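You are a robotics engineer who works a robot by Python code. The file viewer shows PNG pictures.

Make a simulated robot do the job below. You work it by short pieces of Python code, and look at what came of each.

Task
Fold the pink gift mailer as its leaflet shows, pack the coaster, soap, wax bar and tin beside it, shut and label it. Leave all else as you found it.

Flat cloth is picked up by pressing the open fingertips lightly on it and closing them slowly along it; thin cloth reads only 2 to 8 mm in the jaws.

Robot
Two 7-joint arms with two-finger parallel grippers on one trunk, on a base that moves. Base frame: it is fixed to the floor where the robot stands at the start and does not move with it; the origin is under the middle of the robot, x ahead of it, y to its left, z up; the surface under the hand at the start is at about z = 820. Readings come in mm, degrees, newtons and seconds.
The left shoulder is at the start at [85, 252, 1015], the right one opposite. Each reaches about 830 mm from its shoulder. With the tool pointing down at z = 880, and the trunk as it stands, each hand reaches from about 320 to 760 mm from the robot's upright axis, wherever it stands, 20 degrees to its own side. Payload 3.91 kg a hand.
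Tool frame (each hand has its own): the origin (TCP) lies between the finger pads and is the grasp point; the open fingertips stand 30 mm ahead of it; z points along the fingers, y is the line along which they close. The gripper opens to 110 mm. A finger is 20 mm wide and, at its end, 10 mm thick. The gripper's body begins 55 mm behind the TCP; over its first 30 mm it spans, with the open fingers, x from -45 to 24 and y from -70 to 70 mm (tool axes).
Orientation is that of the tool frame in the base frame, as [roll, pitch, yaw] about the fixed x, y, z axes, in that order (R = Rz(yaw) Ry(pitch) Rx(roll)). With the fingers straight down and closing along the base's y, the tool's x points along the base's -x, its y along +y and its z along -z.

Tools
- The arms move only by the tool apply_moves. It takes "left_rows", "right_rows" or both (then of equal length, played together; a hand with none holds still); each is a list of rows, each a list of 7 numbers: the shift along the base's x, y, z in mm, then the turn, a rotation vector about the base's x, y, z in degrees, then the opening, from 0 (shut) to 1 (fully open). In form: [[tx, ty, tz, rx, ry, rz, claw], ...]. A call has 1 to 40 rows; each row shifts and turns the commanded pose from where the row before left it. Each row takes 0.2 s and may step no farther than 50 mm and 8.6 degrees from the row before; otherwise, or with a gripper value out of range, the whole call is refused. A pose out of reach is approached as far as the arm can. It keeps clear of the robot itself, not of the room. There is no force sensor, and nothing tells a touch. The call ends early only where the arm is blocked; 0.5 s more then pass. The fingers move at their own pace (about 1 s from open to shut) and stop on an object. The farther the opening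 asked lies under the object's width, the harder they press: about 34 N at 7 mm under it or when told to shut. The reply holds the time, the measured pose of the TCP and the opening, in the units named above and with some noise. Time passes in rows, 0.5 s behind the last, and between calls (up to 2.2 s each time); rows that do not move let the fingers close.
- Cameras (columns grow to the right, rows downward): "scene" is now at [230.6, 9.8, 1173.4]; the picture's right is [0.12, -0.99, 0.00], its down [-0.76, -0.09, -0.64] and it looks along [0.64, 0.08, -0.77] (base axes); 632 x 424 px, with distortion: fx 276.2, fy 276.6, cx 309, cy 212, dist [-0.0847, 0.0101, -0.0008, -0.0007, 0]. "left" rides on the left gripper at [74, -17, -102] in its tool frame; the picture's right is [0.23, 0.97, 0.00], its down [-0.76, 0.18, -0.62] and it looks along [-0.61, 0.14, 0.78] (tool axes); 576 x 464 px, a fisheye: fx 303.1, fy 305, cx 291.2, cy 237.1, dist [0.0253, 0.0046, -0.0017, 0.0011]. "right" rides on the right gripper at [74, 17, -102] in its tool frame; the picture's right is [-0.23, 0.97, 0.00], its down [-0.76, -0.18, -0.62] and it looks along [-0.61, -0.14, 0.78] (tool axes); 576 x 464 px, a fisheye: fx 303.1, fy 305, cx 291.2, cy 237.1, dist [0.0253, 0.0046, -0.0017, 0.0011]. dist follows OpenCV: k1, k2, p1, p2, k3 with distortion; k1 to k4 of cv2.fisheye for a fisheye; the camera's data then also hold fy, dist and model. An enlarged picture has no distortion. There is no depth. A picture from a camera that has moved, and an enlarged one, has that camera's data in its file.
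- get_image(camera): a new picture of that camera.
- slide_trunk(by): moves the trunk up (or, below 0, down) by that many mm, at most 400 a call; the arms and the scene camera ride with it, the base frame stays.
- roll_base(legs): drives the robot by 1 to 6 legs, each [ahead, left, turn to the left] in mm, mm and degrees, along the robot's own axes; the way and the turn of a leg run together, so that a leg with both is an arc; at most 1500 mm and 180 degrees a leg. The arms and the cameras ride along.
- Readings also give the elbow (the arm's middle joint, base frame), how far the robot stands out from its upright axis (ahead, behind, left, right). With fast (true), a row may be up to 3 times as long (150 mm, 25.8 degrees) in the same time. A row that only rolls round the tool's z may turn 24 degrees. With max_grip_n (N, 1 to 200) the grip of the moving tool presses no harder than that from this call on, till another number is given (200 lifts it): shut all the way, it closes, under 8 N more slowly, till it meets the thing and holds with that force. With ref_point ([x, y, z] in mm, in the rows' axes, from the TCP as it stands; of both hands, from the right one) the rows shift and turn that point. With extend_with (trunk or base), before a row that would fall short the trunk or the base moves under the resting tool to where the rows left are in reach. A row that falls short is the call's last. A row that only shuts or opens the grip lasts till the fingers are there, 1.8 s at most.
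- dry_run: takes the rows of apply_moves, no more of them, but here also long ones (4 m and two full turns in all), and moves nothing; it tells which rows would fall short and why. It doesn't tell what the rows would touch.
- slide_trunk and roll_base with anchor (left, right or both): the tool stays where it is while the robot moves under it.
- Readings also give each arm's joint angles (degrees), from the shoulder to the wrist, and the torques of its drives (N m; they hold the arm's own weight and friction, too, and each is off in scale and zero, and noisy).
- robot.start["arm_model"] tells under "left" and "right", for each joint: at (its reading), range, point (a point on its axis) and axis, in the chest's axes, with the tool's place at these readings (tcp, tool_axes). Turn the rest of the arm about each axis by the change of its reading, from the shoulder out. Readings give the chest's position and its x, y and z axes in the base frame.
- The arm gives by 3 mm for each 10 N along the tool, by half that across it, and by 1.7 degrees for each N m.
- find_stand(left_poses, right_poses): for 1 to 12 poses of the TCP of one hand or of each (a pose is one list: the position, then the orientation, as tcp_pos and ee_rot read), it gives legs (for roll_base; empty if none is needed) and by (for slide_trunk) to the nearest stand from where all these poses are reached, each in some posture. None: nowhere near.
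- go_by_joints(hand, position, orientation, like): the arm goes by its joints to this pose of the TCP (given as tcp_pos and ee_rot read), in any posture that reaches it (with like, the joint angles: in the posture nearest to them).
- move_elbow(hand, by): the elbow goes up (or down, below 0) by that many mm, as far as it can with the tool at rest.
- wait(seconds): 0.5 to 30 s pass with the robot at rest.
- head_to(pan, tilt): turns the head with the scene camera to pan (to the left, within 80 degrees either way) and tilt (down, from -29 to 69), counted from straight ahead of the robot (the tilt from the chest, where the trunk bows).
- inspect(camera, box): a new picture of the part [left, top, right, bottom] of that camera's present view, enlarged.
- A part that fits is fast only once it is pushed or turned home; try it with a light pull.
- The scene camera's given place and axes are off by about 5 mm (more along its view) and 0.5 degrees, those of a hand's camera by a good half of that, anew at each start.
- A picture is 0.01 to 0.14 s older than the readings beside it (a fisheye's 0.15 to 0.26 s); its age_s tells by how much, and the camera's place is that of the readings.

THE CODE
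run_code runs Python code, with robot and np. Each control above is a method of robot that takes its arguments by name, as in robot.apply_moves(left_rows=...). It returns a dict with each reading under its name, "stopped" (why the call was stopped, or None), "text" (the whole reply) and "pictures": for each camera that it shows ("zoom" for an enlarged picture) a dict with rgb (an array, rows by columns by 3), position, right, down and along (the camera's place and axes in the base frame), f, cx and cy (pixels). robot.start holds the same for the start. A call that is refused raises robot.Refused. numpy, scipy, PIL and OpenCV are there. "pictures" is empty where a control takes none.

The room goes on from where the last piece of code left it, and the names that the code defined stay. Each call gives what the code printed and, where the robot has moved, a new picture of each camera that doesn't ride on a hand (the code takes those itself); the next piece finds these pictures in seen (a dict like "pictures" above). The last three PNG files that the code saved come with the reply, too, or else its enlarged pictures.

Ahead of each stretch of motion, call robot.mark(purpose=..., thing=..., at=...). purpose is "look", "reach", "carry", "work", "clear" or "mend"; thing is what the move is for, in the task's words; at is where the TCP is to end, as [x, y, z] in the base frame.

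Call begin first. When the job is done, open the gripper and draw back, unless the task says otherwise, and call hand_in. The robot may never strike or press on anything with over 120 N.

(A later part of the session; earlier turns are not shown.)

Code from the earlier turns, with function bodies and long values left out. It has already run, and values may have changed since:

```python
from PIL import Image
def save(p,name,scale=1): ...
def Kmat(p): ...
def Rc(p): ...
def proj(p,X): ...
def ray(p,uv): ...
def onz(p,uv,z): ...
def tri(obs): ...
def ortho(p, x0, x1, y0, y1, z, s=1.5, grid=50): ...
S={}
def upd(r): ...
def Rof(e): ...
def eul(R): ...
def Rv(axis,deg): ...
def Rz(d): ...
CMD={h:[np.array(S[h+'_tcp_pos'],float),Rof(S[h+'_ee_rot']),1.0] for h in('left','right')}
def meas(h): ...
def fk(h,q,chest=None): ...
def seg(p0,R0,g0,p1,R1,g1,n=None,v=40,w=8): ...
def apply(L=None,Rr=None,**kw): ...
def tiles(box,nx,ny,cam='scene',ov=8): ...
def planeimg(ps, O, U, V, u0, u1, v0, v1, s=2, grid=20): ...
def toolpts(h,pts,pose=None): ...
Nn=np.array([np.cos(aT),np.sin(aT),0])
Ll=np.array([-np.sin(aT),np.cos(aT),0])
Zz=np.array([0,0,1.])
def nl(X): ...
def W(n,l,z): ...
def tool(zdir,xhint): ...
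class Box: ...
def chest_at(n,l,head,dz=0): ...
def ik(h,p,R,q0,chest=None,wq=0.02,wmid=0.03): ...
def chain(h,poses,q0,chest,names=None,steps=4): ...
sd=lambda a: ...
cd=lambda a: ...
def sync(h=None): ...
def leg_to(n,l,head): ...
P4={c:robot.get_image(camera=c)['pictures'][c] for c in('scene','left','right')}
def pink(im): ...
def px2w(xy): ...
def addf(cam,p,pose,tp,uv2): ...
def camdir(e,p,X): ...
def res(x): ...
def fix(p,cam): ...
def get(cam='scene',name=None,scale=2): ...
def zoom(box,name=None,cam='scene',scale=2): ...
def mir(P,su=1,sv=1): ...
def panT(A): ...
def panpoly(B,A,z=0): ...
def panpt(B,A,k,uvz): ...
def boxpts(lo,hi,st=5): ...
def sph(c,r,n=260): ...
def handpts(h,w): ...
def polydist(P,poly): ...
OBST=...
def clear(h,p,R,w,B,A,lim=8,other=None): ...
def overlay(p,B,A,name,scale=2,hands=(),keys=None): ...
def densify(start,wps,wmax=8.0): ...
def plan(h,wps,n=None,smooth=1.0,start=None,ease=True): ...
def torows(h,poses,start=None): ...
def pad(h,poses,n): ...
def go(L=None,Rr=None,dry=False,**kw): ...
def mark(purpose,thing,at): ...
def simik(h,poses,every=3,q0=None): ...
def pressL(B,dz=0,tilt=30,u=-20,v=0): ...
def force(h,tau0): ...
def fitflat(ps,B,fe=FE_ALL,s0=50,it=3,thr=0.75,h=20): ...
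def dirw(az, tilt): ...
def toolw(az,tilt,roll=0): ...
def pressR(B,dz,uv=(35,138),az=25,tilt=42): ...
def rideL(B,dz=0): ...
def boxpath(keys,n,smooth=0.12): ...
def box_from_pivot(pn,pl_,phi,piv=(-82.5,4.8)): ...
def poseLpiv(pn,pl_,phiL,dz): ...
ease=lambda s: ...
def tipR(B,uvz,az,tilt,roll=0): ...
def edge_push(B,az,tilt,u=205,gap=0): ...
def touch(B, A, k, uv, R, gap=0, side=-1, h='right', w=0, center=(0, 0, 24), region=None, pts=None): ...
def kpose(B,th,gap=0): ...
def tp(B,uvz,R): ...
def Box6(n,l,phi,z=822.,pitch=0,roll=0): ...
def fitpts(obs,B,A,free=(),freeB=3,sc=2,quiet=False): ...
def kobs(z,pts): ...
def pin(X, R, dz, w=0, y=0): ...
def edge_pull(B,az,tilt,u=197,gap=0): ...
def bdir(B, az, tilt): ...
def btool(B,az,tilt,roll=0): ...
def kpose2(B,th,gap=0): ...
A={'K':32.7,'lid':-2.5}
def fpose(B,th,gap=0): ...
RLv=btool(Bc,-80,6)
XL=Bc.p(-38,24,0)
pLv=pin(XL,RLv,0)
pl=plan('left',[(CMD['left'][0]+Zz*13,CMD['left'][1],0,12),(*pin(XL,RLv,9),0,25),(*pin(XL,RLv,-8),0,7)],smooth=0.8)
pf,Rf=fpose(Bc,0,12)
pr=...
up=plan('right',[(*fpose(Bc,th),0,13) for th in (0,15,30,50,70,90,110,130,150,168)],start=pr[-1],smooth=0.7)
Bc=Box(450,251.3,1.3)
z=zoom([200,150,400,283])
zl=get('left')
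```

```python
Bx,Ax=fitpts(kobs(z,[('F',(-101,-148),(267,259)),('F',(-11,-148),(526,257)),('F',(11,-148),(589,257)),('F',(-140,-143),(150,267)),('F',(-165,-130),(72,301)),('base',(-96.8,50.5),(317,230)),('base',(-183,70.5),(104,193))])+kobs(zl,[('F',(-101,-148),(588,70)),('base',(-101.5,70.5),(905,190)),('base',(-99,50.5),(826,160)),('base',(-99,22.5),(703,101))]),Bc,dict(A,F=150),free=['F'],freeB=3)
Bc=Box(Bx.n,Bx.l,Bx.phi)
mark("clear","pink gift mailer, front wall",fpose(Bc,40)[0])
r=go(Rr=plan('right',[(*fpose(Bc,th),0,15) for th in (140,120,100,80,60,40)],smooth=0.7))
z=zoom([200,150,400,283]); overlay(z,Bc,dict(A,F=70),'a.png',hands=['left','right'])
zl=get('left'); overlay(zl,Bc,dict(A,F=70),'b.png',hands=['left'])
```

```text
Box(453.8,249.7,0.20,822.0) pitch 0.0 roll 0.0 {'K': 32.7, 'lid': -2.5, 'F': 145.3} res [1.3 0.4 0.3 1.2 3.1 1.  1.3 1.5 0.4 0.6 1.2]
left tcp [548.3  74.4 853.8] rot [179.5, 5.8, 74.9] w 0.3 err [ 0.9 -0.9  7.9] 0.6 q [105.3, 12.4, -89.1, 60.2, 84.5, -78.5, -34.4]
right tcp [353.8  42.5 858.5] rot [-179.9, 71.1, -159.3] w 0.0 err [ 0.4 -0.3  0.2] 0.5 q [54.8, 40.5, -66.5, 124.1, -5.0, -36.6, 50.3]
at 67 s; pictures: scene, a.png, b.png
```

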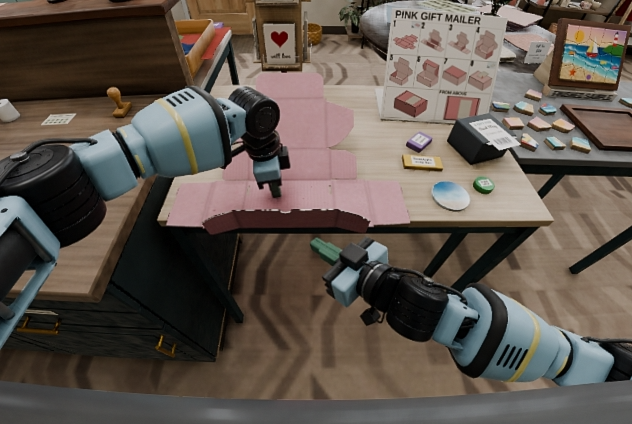

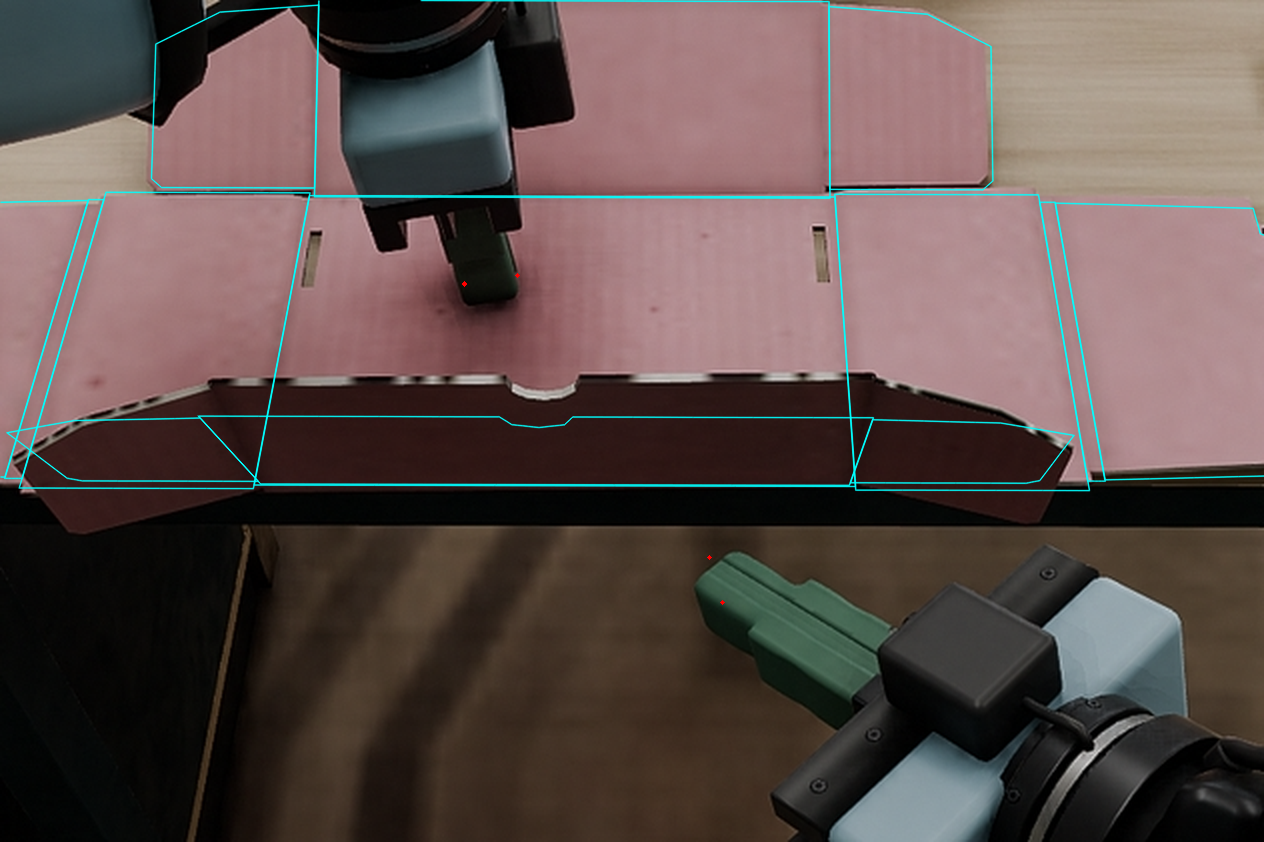

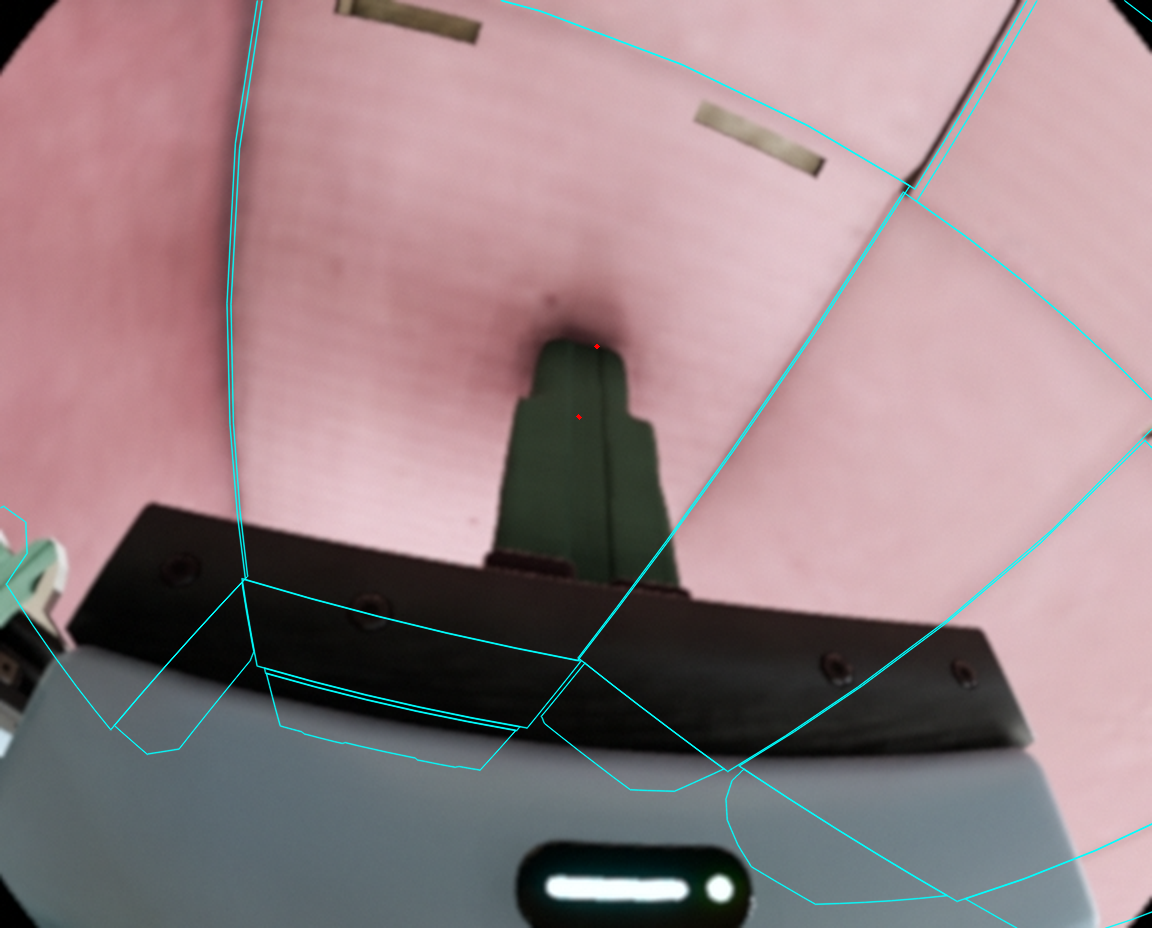

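```python
za=zoom([325,195,385,240],'a.png'); zb=zoom([195,195,255,240],'b.png')
zr=get('right','c.png')
Bx,Ax=fitpts(kobs(z,[('F',(-101,-148),(210,381)),('F',(101,-148),(875,375)),('F',(-11,-148),(507,377)),('F',(11,-148),(580,376)),('eFL',(-165,-130),(13,462)),('eFL',(-165,-76),(68,530)),('eFR',(165,-130),(1073,450)),('eFR',(165,-76),(1041,519)),('base',(-96.8,50.5),(317,230)),('base',(96.8,50.5),(820,227)),('base',(96.8,22.5),(823,281)),('base',(-183,70.5),(104,193))]),Bc,dict(A,F=80),free=['F','eFL','eFR'],freeB=3)
```

```text
Box(454.8,249.3,-0.57,822.0) pitch 0.0 roll 0.0 {'K': 32.7, 'lid': -2.5, 'F': 78.8, 'eFL': -377.0, 'eFR': -376.2} res [0.9 0.3 0.3 0.4 0.2 0.5 0.3 0.3 0.3 0.1 0.5 0.6]
at 67 s; pictures: a.png, b.png, c.png
```

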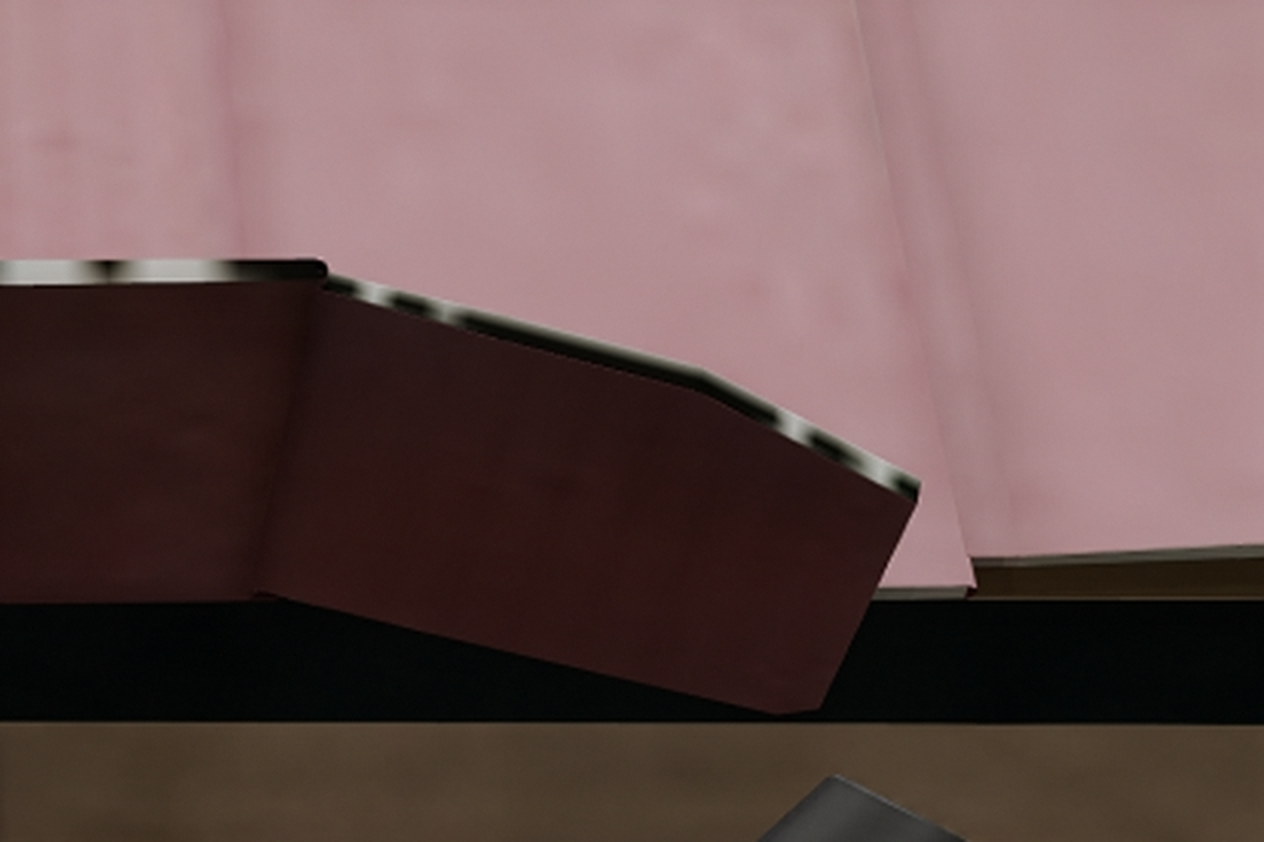

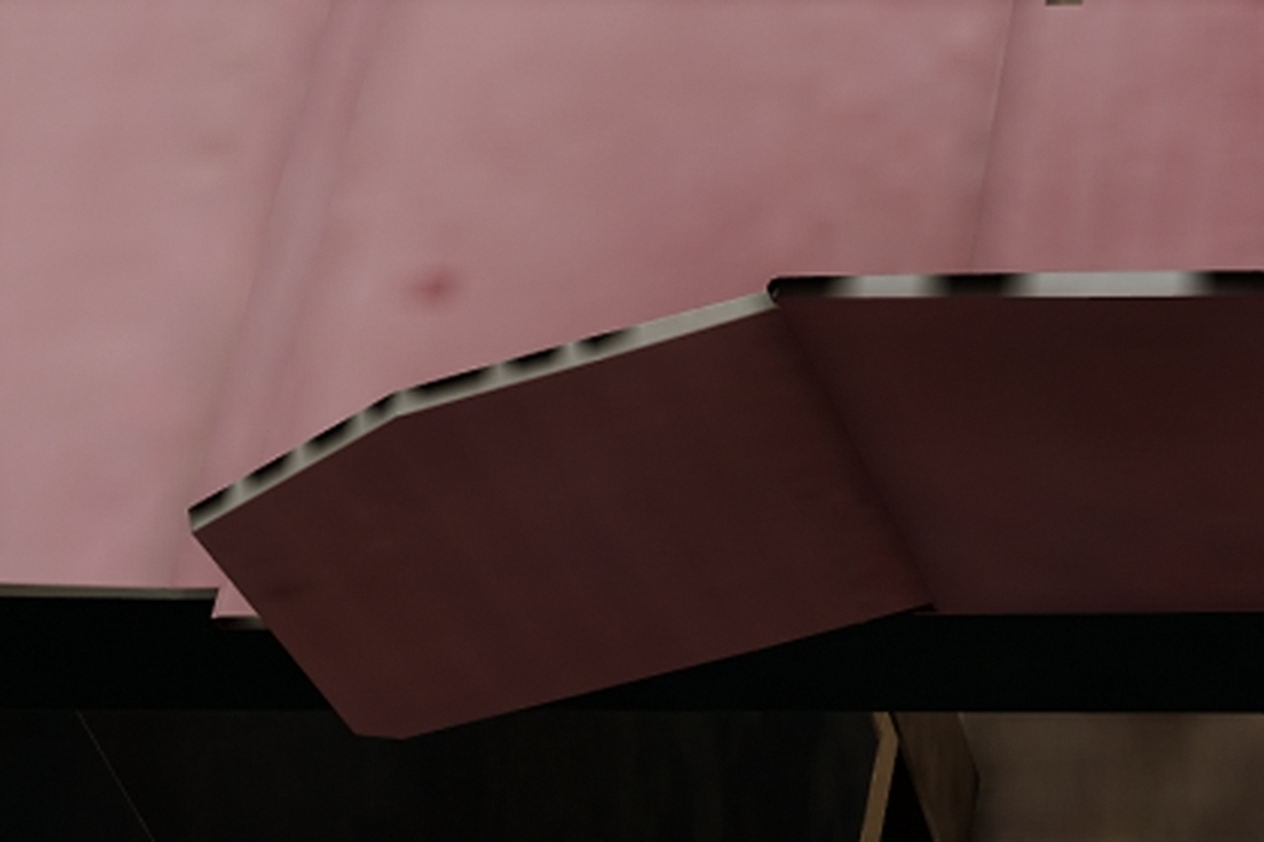

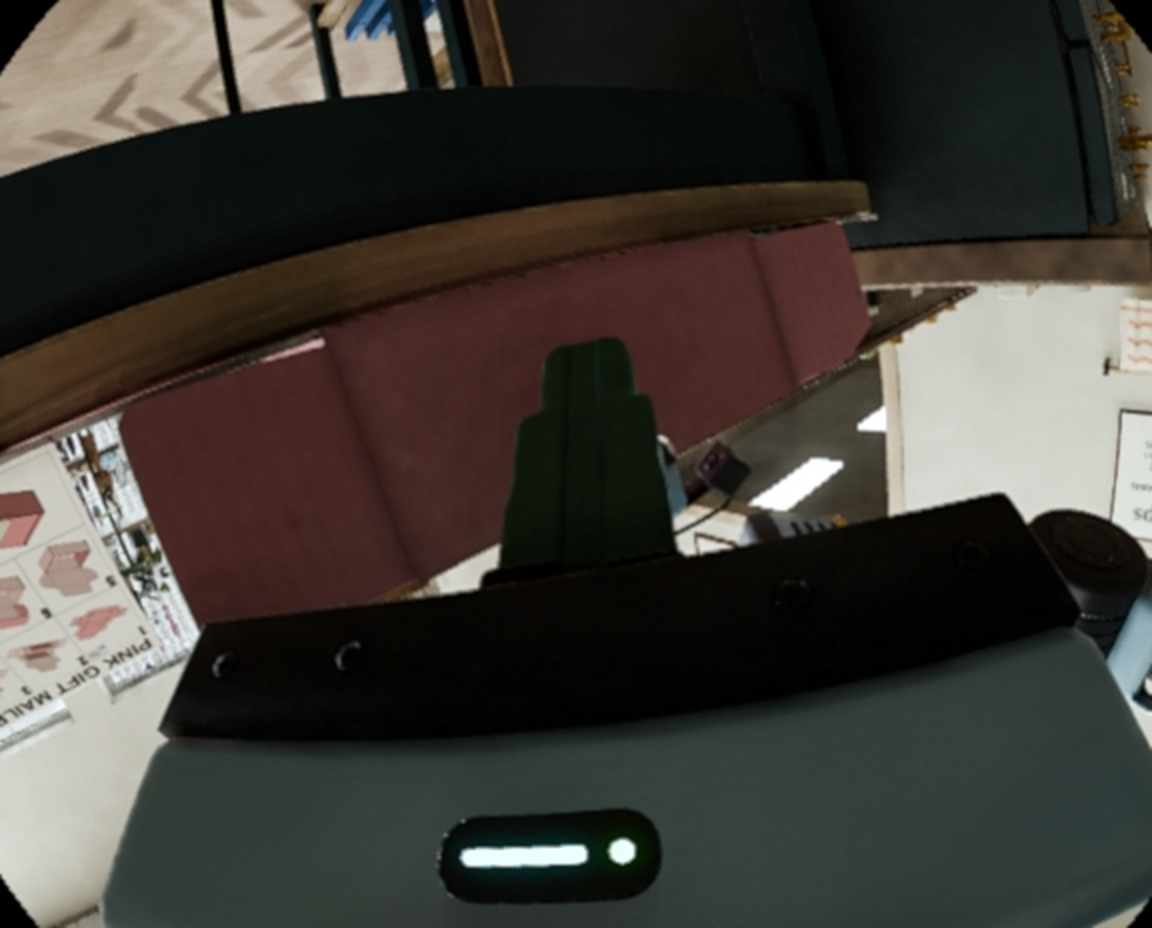

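```python
Bc=Box(Bx.n,Bx.l,Bx.phi); A=dict(Ax); A['eFL']=-17; A['eFR']=-16.2
_=fitpts(kobs(z,[('F',(-101,-148),(267,259)),('F',(-11,-148),(526,257)),('F',(11,-148),(589,257)),('eFL',(-140,-143),(150,267)),('eFL',(-165,-130),(72,301)),('eFL',(-165,-76),(68,462)),('eFR',(165,-76),(1036,455))]),Bc,dict(A,F=145,eFL=-8,eFR=-8),free=['F','eFL','eFR'],freeB=0)
z2=zoom([280,65,400,195]); overlay(z2,Bc,A,'c.png')
print(S['time'])
```

```text
Box(454.8,249.3,-0.57,822.0) pitch 0.0 roll 0.0 {'K': 32.7, 'lid': -2.5, 'F': 147.3, 'eFL': -27.1, 'eFR': -1.0} res [0.2 0.3 0.4 0.4 0.5 0.6 1.8]
67.4
at 67 s; pictures: c.png
```

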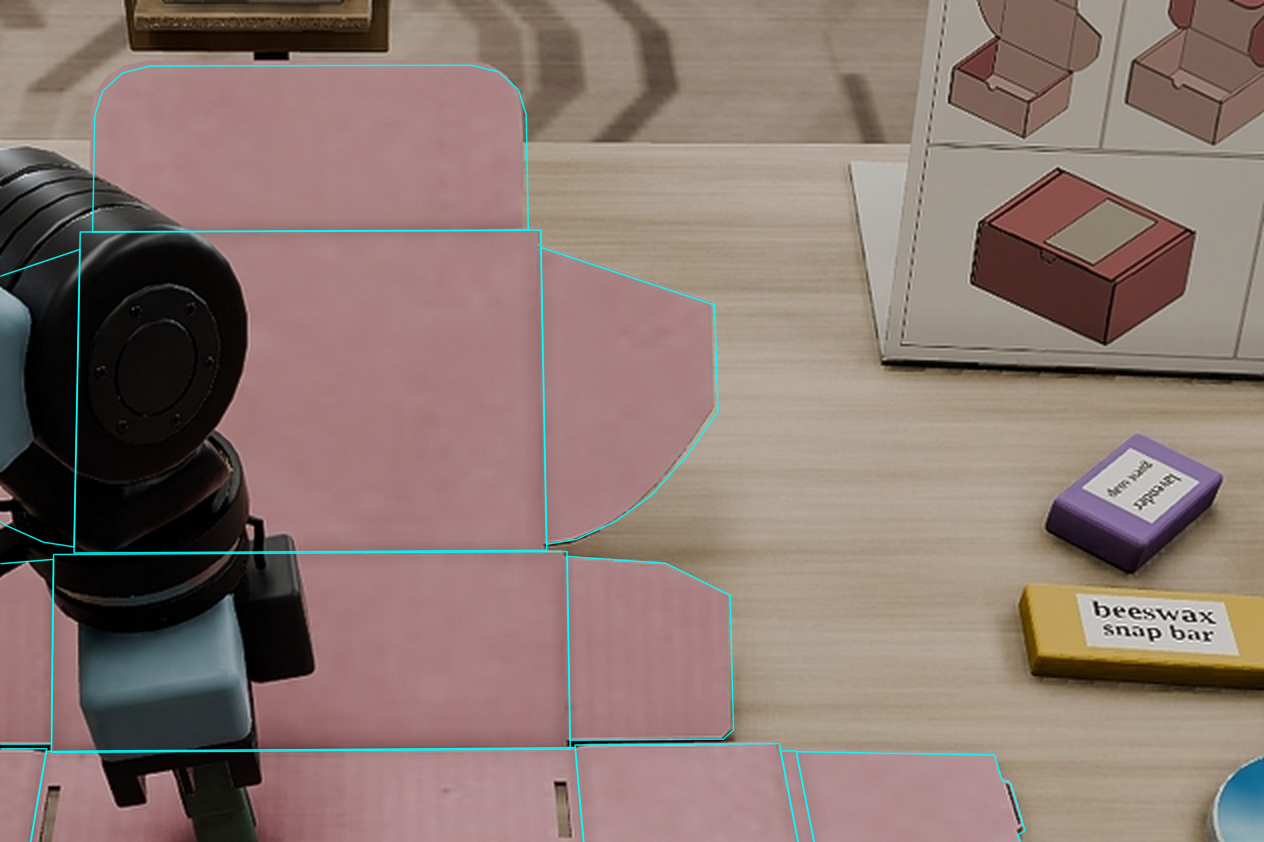

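```python
a=planeimg([fix(P4['left'],'left')],[0,0,150],-Ll,Nn,-700,300,-300,600,0.7,grid=100)
b=planeimg([fix(P4['scene'],'scene')],[0,0,150],-Ll,Nn,-700,300,-300,600,0.7,grid=100)
Image.fromarray(np.hstack([a,b])).save('a.png')
save(P4['right'],'b.png',1.5)
```

```text
at 67 s; pictures: a.png, b.png
```

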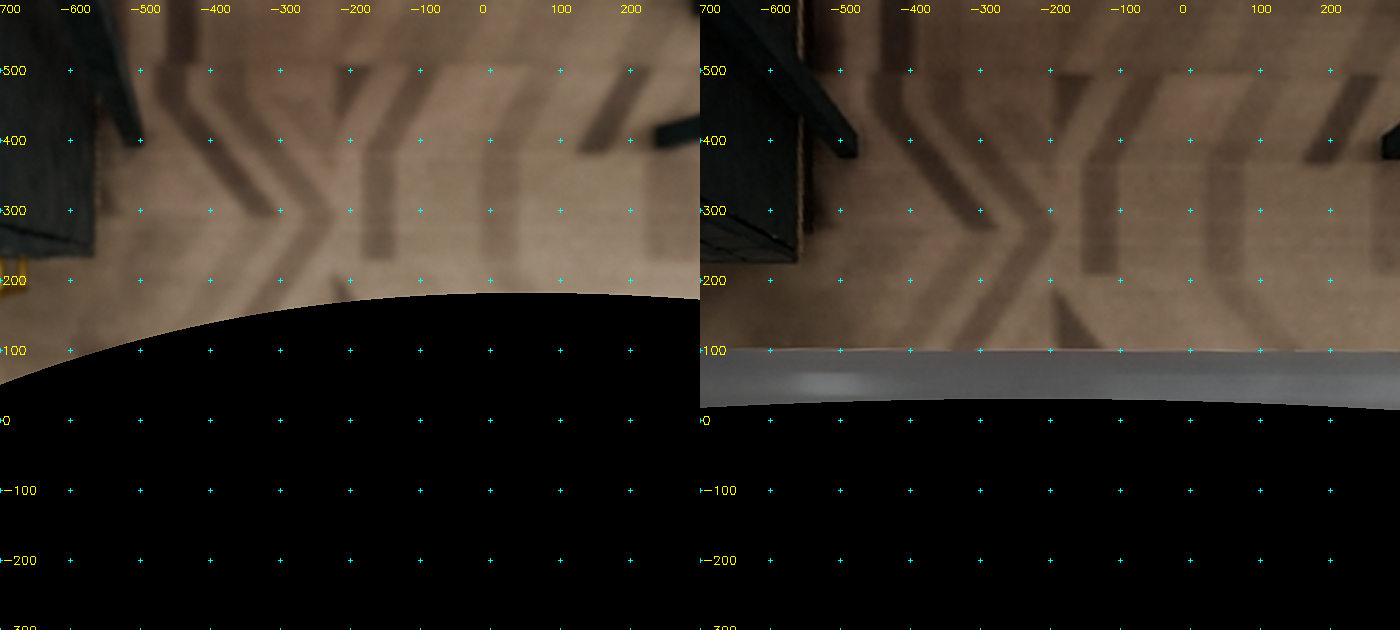

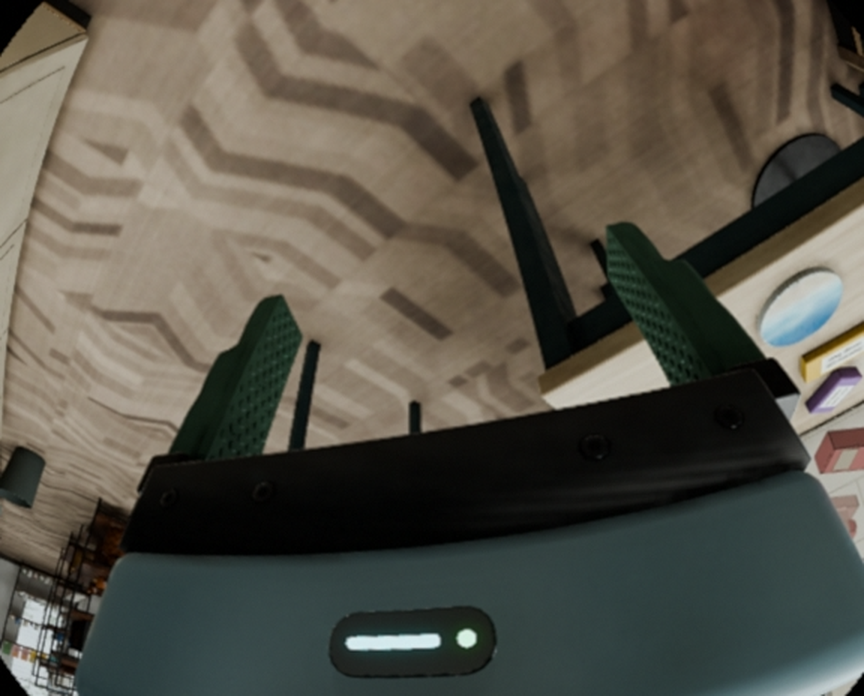

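```python
KREG=[(-101,69),(101,69),(101,148),(93,148.5),(93,283),(-93,283)]
KT=[33,55,80,105,130,150]
def kpose2(B,th,gap=0):
    I=lambda v:float(np.interp(th,KT,v))
    return touch(B,{'K':th},'K',(I([88,90,91,87,82,78]),69+I([110,90,69,63,59,57])),btool(B,I([84,95,112,115,108,98]),I([80,77,70,61,52,46]),I([80,62,30,5,0,0])),gap,region=KREG)
RLs=btool(Bc,-90,18); XLs=Bc.p(-192,12,0); pLs=pin(XLs,RLs,0)
ch=(np.array(S['chest position'])+Nn*110,np.array(S['chest axes']).T)
for th in(30,42,55,68,80,92,105,118,130,148):
    p,R=kpose2(Bc,th); AA=dict(A,K=th,lid=0); c=clear('right',p,R,0,Bc,AA,lim=10)
    print(th,Bc.inv(p+30*R[:,2]).round(0),{k:v for k,v in c.items() if k[0]!='f' or 'table' in k or (v<1 and k[-1]=='R')},{k:v for k,v in clear('left',*pLs,70,Bc,AA,lim=12).items() if k[3:] not in('oL','rL','iL','table')})
q=chain('right',[tp(Bc,(240,60,75),btool(Bc,70,72,40))]+[kpose2(Bc,th) for th in KT],S['right_joint angles'],ch)
q=chain('left',[pLs],S['left_joint angles'],ch)
```

```text
30 [ 82. 172.  40.] {'f+:dR': 0.0, 'body:dR': 3.5, 'body:table': -3.9} {}
42 [ 83. 155.  55.] {'f+:dR': 0.0, 'body:dR': 1.2} {}
55 [ 84. 132.  63.] {'f+:dR': 0.0, 'body:dR': 0.0} {}
68 [ 85. 111.  65.] {'f+:dR': 0.4, 'body:dR': 0.1} {}
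80 [86. 93. 63.] {'body:dR': 0.0} {}
92 [84. 78. 63.] {'body:dR': 0.0} {}
105 [82. 64. 61.] {'body:dR': 3.2} {'f+:eKL': 11.7}
118 [80. 52. 56.] {} {'f+:eKL': 9.9, 'body:dL': 9.9}
130 [78. 41. 50.] {} {'f+:eKL': 8.6, 'body:dL': 7.4}
148 [74. 28. 39.] {} {'f+:eKL': 8.0}
right 0 [ 115.   60. -120.   95.   10.   35.  101.] err 0.0 0.0 elbow [ 216. -314. 1125.] wrist [ 448. -188.  965.]
right 1 [ 100.   19. -110.   39.   13.   62.  144.] err 0.0 0.0 elbow [ 339. -117. 1044.] wrist [605. -47. 905.]
right 2 [ 101.   22. -104.   44.   -2.   68.  132.] err 0.0 0.0 elbow [ 337. -133. 1054.] wrist [608. -47. 935.]
right 3 [101.  17. -97.  37. -20.  85. 103.] err 0.0 0.0 elbow [ 345. -105. 1055.] wrist [628. -26. 960.]
right 4 [102.  24. -92.  56. -34.  77.  86.] err 0.0 0.0 elbow [ 337. -144. 1065.] wrist [602.  -6. 989.]
right 5 [103.  31. -92.  76. -46.  62.  98.] err 0.0 0.0 elbow [ 321. -186. 1074.] wrist [ 552.    8. 1008.]
right 6 [104.  36. -95.  89. -59.  49. 117.] err 0.0 0.0 elbow [ 310. -209. 1080.] wrist [ 506.   19. 1012.]
left 0 [ 97.  53. -84. 103.  89. -70. -42.] err 0.0 0.0 elbow [ 245.  714. 1074.] wrist [ 464.  500. 1035.]
at 67 s; pictures: none, as the robot has not moved
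```

```python
def kpose2(B,th,gap=0):
    I=lambda v:float(np.interp(th,KT,v))
    return touch(B,{'K':th},'K',(I([88,90,92,88,82,78]),69+I([116,92,69,63,59,57])),btool(B,I([84,95,110,115,108,98]),I([77,76,70,61,52,46]),I([84,62,30,5,0,0])),gap,region=KREG)
XLs=Bc.p(-194,12,0)
pl=plan('left',[(CMD['left'][0]+Zz*40,CMD['left'][1],0.1,22),(*pin(XLs,RLs,25),0.64,42),(*pin(XLs,RLs,10),0.64,15)])
pr=plan('right',[(*tp(Bc,(150,-135,60),btool(Bc,50,70,10)),0,45),(*tp(Bc,(235,-60,75),btool(Bc,66,72,40)),0,45),(*tp(Bc,(235,20,72),btool(Bc,74,74,60)),0,45)],smooth=1.2)
print([clear('right',p,R,0,Bc,A,lim=10) for p,R,g in pr]); print([clear('left',p,R,g*110,Bc,A,lim=8) for p,R,g in pl])
t=go(L=pl,Rr=pr,dry=True)
```

```text
[{}, {}, {}, {}, {}, {}, {}, {}, {}, {}, {}]
[{'f+:base': 0.0, 'f+:table': 0.7, 'f-:base': 0.0, 'f-:table': 0.7}, {}, {}, {}, {}, {}, {}, {}, {}]
11 rows: every row is in reach
at 67 s; pictures: scene
```

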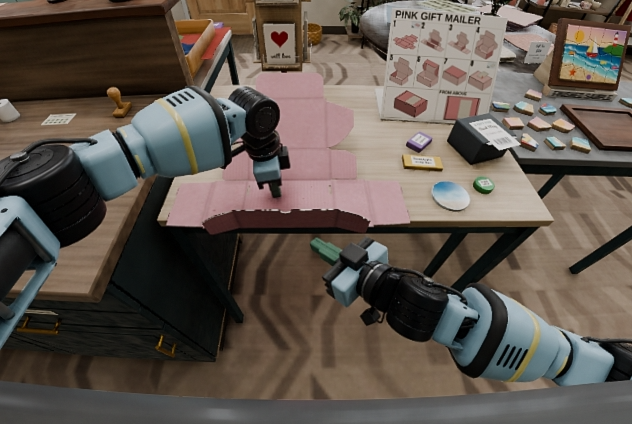

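```python
mark("reach","pink gift mailer, left side wall and the lid's underside",kpose2(Bc,33)[0])
r=go(L=pl,Rr=pr)
r=upd(robot.roll_base(legs=[[110.,0.,0.]],anchor='left')); print(r['text']); sync()
print(nl([*S['robot x, y, heading'][:2],0]),Bc.inv(meas('left')[0]),Bc.inv(meas('right')[0]))
z=get('scene'); overlay(z,Bc,A,'a.png',hands=['left','right'])
```

```text
left tcp [600.4 230.2 866.3] rot [-179.9, 17.8, 68.2] w 70.6 err [0.2 1.8 1.7] 0.5 q [101.9, 38.3, -83.1, 72.4, 95.1, -75.0, -57.7]
right tcp [ 427.5 -195.9  899.4] rot [108.4, 28.3, 151.1] w 0.0 err [-0.1 -1.7 -2.9] 0.5 q [114.3, 45.0, -125.1, 70.0, 19.6, 51.2, 119.0]
time: 73.5
left_tcp_pos: [599.8, 228.5, 866.8]
left_ee_rot: [-179.9, 17.8, 68.1]
left_gripper_width: 70.6
left_joint angles: [97.7, 53.7, -82.6, 103.4, 89.6, -71.8, -41.8]
left_joint torques: [14.8, 1.66, 8.31, 1.74, 0.05, 0.3, -0.04]
left_elbow: [503.2, 562.8, 1078.6]
right_tcp_pos: [527.7, -237.5, 901.2]
right_ee_rot: [108.4, 28.5, 150.8]
right_gripper_width: 0.0
right_joint angles: [114.4, 45.1, -125.1, 70.4, 19.6, 50.9, 118.8]
right_joint torques: [19.27, 1.26, 6.77, -0.87, 0.49, 0.31, -0.28]
right_elbow: [158.7, -346.9, 1117.9]
trunk travel left (down, up): [-408.0, 107.0]
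robot x, y, heading: [54.7, 208.7, -23.3]
stands out: [642.0, 288.0, 573.0, 547.0]
chest position: [93.7, 193.0, 1154.1]
chest axes: [[0.8271, -0.3518, -0.4384], [0.3915, 0.9202, 0.0], [0.4034, -0.1716, 0.8988]]
head pan, tilt: [-0.1, 52.0]
[[-30.4 213.6   0. ]] [-193.69213204   11.56536518   44.8       ] [264.94975216 121.11915131  79.2       ]
at 73 s; pictures: scene, a.png
```

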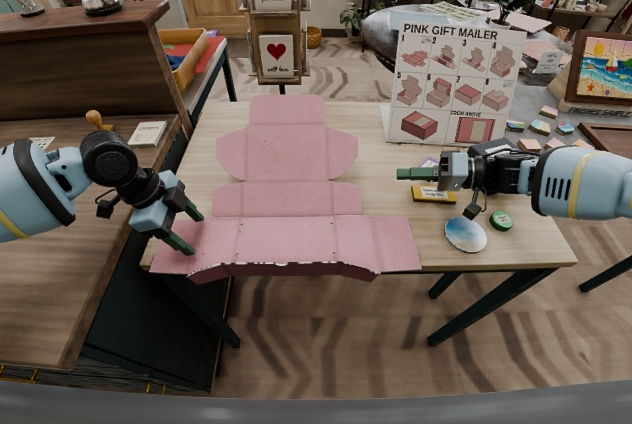

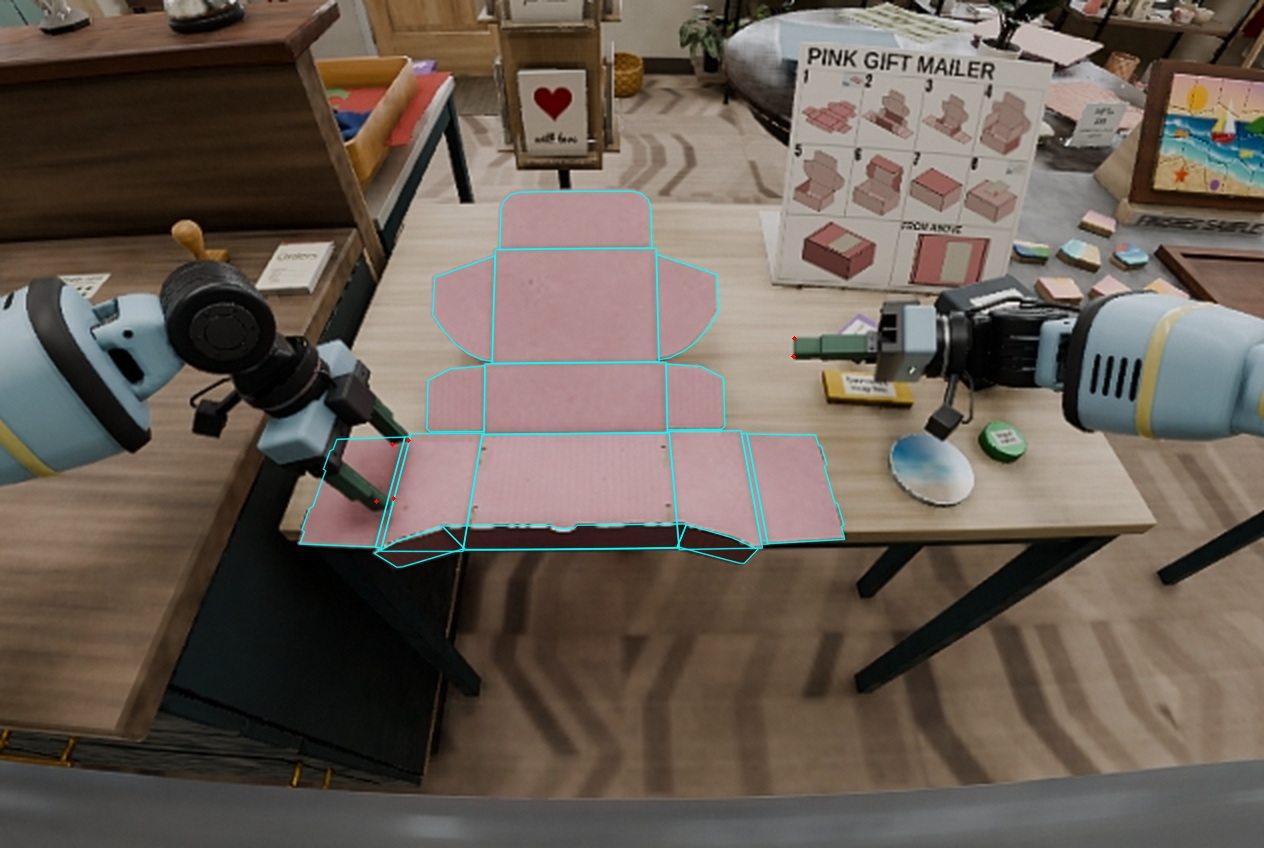

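```python
pk,Rk=kpose2(Bc,32,5)
tipk=Bc.inv(pk+30*Rk[:,2]); print(tipk)
pr=plan('right',[(*tp(Bc,(175,tipk[1]-10,tipk[2]+8),btool(Bc,82,80,84)),0,35),(pk,Rk,0,25)],smooth=1.0)
pl=plan('left',[(*pin(XLs,RLs,-9),0.64,6)],smooth=0.7)
for p,R,g in pr: print(Bc.inv(p+30*R[:,2]).round(0),clear('right',p,R,0,Bc,A,lim=8))
up=plan('right',[(*kpose2(Bc,th),0,14,7) for th in (33,44,55,68,80,92,105,118,130,140,150)],start=pr[-1],smooth=0.7)
t=go(L=pl,Rr=pr+up,dry=True); q=simik('right',pr+up,every=4)
```

```text
[ 82.18580582 179.02403387  41.55426209]
[231. 133.  69.] {}
[216. 142.  64.] {'wrist:disp': 1.2}
[197. 155.  57.] {'wrist:disp': -5.9}
[176. 165.  51.] {'wrist:disp': -2.6}
[154. 171.  48.] {'f+:dR': 4.2, 'body:table': 6.1}
[130. 174.  46.] {'f+:dR': 0.0, 'body:table': 5.3}
[107. 176.  44.] {'f+:dR': 0.0, 'f-:dR': 5.6, 'body:table': 4.5}
[ 89. 178.  42.] {'f+:lid': 5.5, 'f+:dR': 0.0, 'f-:dR': 3.1, 'body:dR': 7.9, 'body:table': 3.9}
[ 82. 179.  42.] {'f+:lid': 4.7, 'f+:dR': 0.0, 'f-:dR': 2.2, 'body:dR': 1.0, 'body:table': 3.7}
29 rows: every row is in reach
0 [ 111.   45. -120.   68.   16.   52.  123.] err 0.0 0.0 elbow [ 281. -254. 1110.] wrist [ 536. -186.  950.]
4 [ 100.   25. -110.   38.   11.   67.  148.] err 0.0 0.0 elbow [ 327. -152. 1048.] wrist [ 601. -118.  911.]
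8 [  99.   16. -106.   33.    5.   64.  152.] err 0.0 0.0 elbow [ 339. -102. 1040.] wrist [614. -45. 913.]
12 [ 100.   21. -102.   42.   -3.   66.  140.] err 0.0 0.0 elbow [ 336. -128. 1052.] wrist [610. -46. 935.]
16 [100.  20. -97.  43. -14.  75. 121.] err 0.0 0.0 elbow [ 337. -128. 1053.] wrist [615. -40. 951.]
20 [100.  20. -92.  44. -25.  81. 101.] err 0.0 0.0 elbow [ 339. -123. 1054.] wrist [618. -26. 966.]
24 [101.  26. -90.  61. -38.  73.  89.] err 0.0 0.0 elbow [ 330. -156. 1064.] wrist [590.  -4. 995.]
28 [104.  35. -96.  89. -58.  49. 116.] err 0.0 0.0 elbow [ 310. -208. 1084.] wrist [ 506.   19. 1012.]
at 73 s; pictures: scene
```

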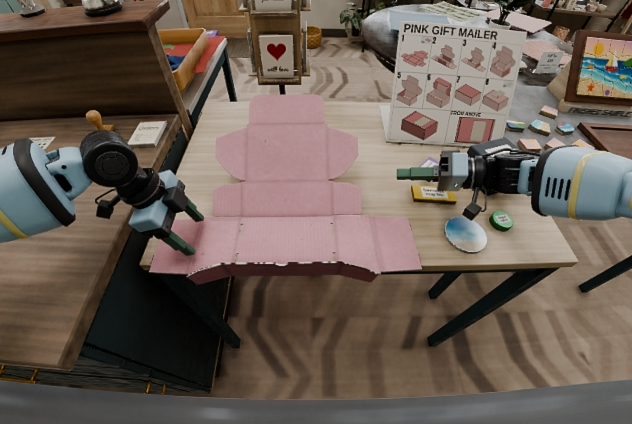

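```python
OBST['disp']=((582,-345,820),(725,-192,897))
pk,Rk=kpose2(Bc,32,7)
pr=plan('right',[(*tp(Bc,(188,138,64),btool(Bc,78,76,74)),0,35),(*tp(Bc,(172,178,44),btool(Bc,80,78,84)),0,30),(*tp(Bc,(135,183,41),btool(Bc,82,78,84)),0,25),(pk,Rk,0,25)],smooth=0.8)
for p,R,g in pr: print(Bc.inv(p+30*R[:,2]).round(0),clear('right',p,R,0,Bc,A,lim=15))
```

```text
[228. 131.  70.] {'wrist:disp': 11.1}
[204. 135.  66.] {'wrist:disp': 7.4}
[185. 148.  59.] {'wrist:disp': 2.5}
[174. 169.  49.] {'body:table': 9.3, 'wrist:disp': 0.3}
[157. 180.  43.] {'f+:dR': 9.8, 'body:table': 3.4, 'wrist:disp': 13.4}
[134. 182.  41.] {'f+:dR': 2.9, 'body:table': 1.9}
[111. 182.  40.] {'f+:dR': 0.0, 'f-:dR': 10.7, 'body:table': 1.7}
[ 90. 181.  40.] {'f+:lid': 8.6, 'f+:dR': 0.0, 'f-:dR': 5.7, 'body:dR': 8.2, 'body:table': 1.9}
[ 82. 180.  40.] {'f+:lid': 6.6, 'f+:dR': 0.0, 'f-:dR': 3.8, 'body:dR': 0.8, 'body:table': 2.0}
at 73 s; pictures: none, as the robot has not moved
```

```python
DISP=[(683,-194),(585,-227),(621,-338),(719,-305)]
OBST.pop('disp',None); _clear0=clear
def clear(h,p,R,w,B,A,lim=8,other=None):
    out=_clear0(h,p,R,w,B,A,lim,other)
    for part,Q in handpts(h,w).items():
        X=nl(p+Q@R.T); d=np.hypot(polydist(X[:,:2],DISP),np.maximum(X[:,2]-897,0)).min()
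        if d<lim: out[part+':disp']=round(float(d),1)
    return out
pk=pk+Zz*2
pr=plan('right',[(*tp(Bc,(186,138,64),btool(Bc,78,76,74)),0,35),(*tp(Bc,(170,178,45),btool(Bc,80,77,84)),0,30),(*tp(Bc,(135,184,42),btool(Bc,82,77,84)),0,25),(pk,Rk,0,25)],smooth=0.8)
cl=[clear('right',p,R,0,Bc,A,lim=25) for p,R,g in pr]; print([(c.get('wrist:disp'),c.get('body:table')) for c in cl])
assert all(c.get('wrist:disp',99)>12 for c in cl)
r=go(L=pl,Rr=pr)
mark("work","pink gift mailer: raise the back wall and crease it",kpose2(Bc,146)[0])
r=go(Rr=plan('right',[(*kpose2(Bc,th),0,14,7) for th in (36,44,55,68,80,92,105)],smooth=0.7))
z=get('scene'); overlay(z,Bc,dict(A,K=103,lid=0),'a.png',hands=['left','right'])
overlay(get('left'),Bc,dict(A,K=103,lid=0),'b.png',hands=['left'])
```

```text
[(None, None), (None, None), (None, 21.2), (None, 11.6), (None, 6.1), (None, 4.5), (None, 4.1), (None, 4.1), (None, 4.0)]
left tcp [600.2 228.2 854.6] rot [179.9, 17.9, 67.8] w 70.3 err [-0.  -0.2  9. ] 0.2 q [96.2, 53.3, -82.7, 102.4, 88.8, -70.6, -42.7]
right tcp [ 636.2 -116.9  870.3] rot [103.0, 6.0, 153.1] w 0.0 err [-1.4 -0.5 -0.3] 0.2 q [102.9, 13.9, -123.4, 33.1, 24.2, 65.2, 146.4]
left tcp [600.3 228.3 854.6] rot [179.9, 17.9, 67.5] w 70.3 err [ 0.1 -0.1  9. ] 0.3 q [96.2, 53.2, -82.7, 102.3, 88.9, -70.6, -43.2]
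right tcp [543.7 -73.6 897.5] rot [171.5, 60.6, -97.1] w 0.0 err [-0.7  0.1  0.4] 0.2 q [114.6, 19.8, -122.2, 55.7, -5.3, 72.3, 72.9]
at 79 s; pictures: scene, a.png, b.png
```

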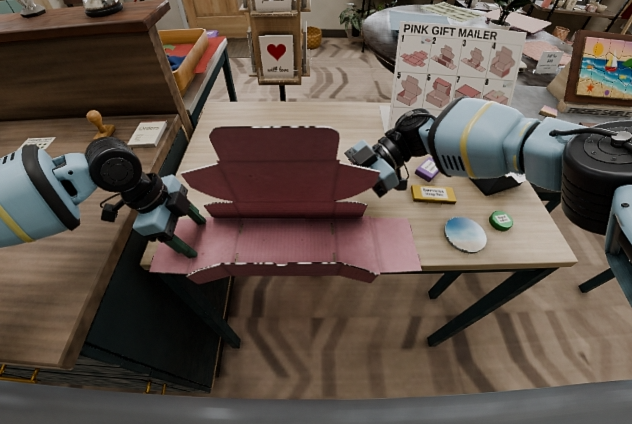

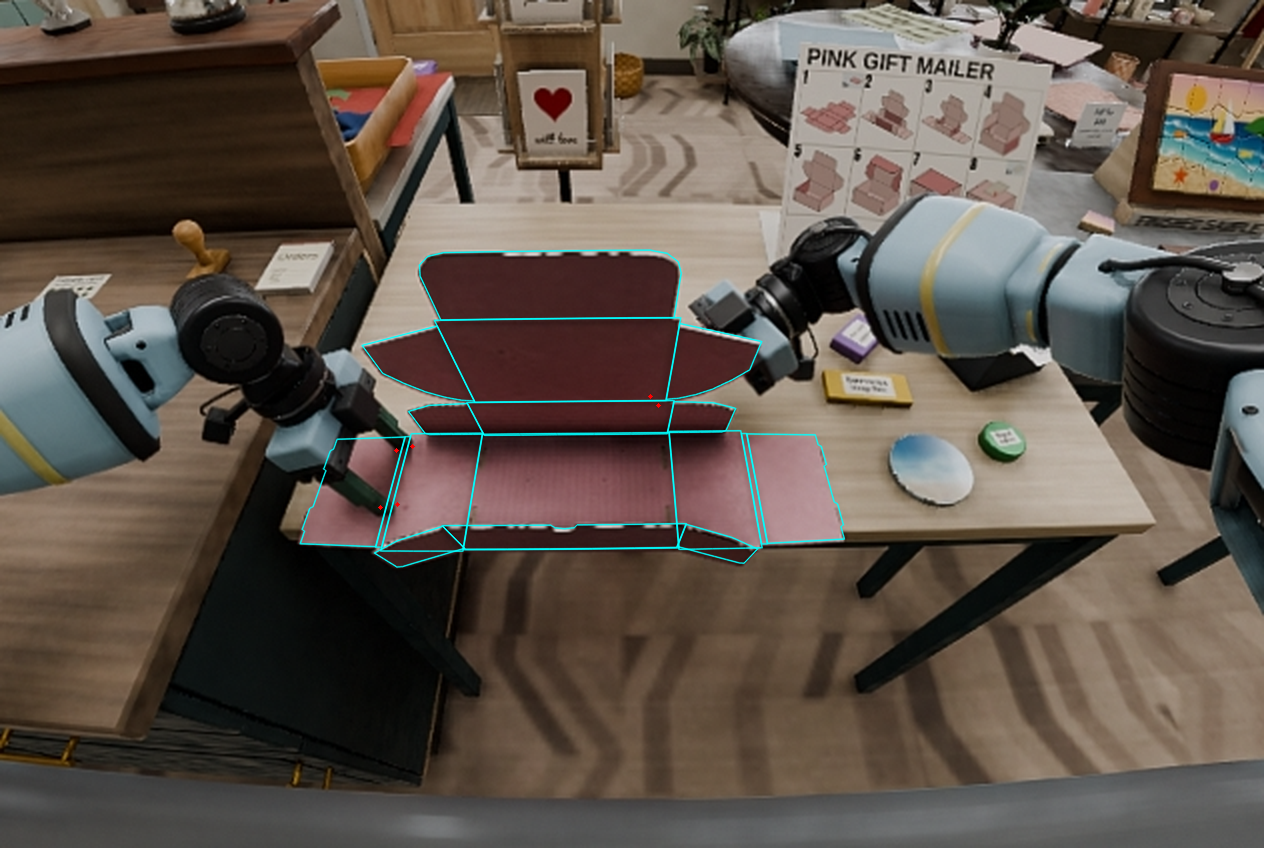

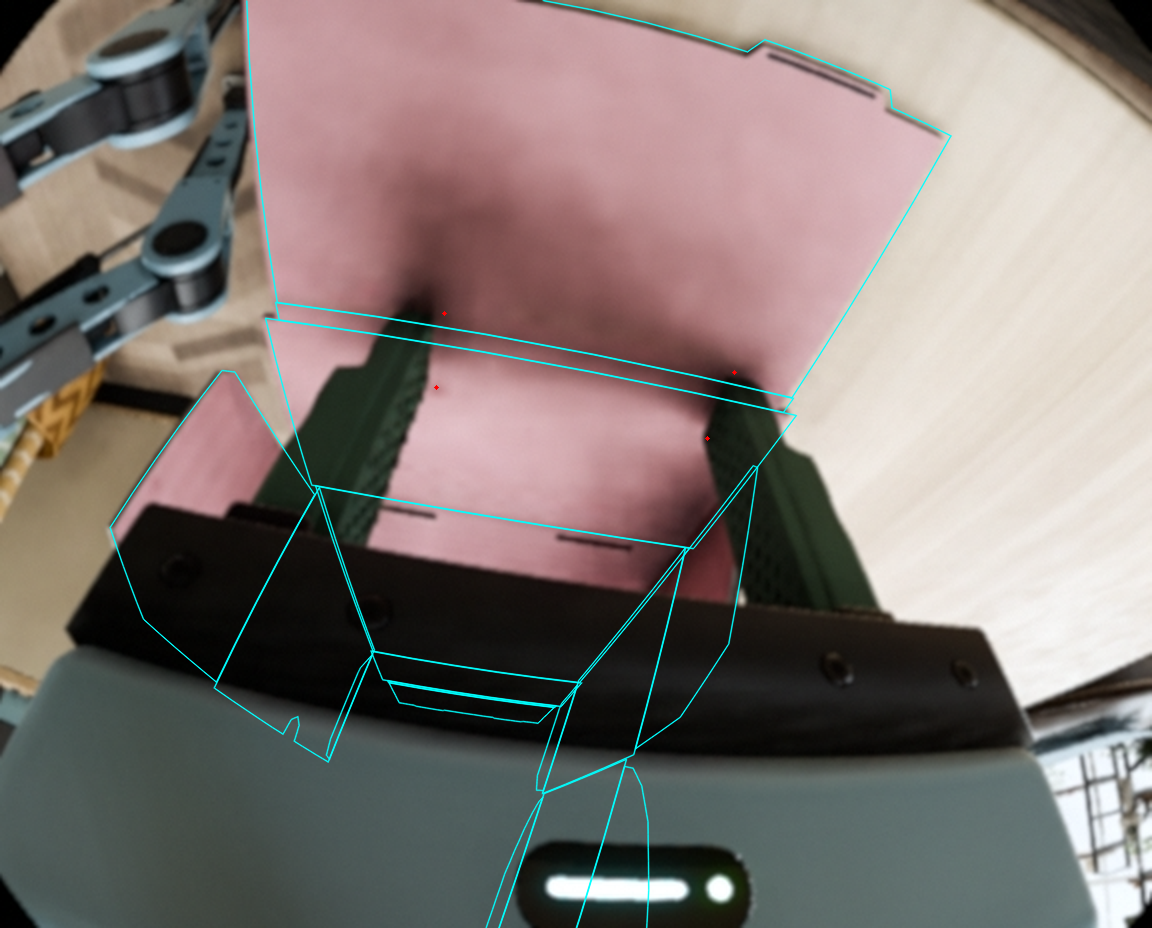

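```python
def kpose3(B,th,gap=0):
    return kpose2(B,th,gap)
r=go(Rr=plan('right',[(*kpose2(Bc,th),0,14,7) for th in (118,130,140,155)],smooth=0.7))
z=get('scene'); overlay(z,Bc,dict(A,K=147,lid=0),'a.png',hands=['left','right'])
print(S['right_joint torques'])
```

```text
left tcp [600.3 228.2 854.6] rot [179.9, 18.1, 67.0] w 70.4 err [ 0.1 -0.2  9. ] 0.8 q [96.4, 53.2, -82.6, 102.3, 89.1, -70.8, -43.7]
right tcp [507.3 -50.7 882.5] rot [-178.8, 46.0, -103.7] w 0.0 err [ 3.2 -6.3  6.8] 0.9 q [128.2, 27.2, -132.3, 89.6, -13.8, 34.2, 87.2]
[11.35, -4.45, 2.21, 4.21, -0.31, 1.41, -0.17]
at 81 s; pictures: scene, a.png
```

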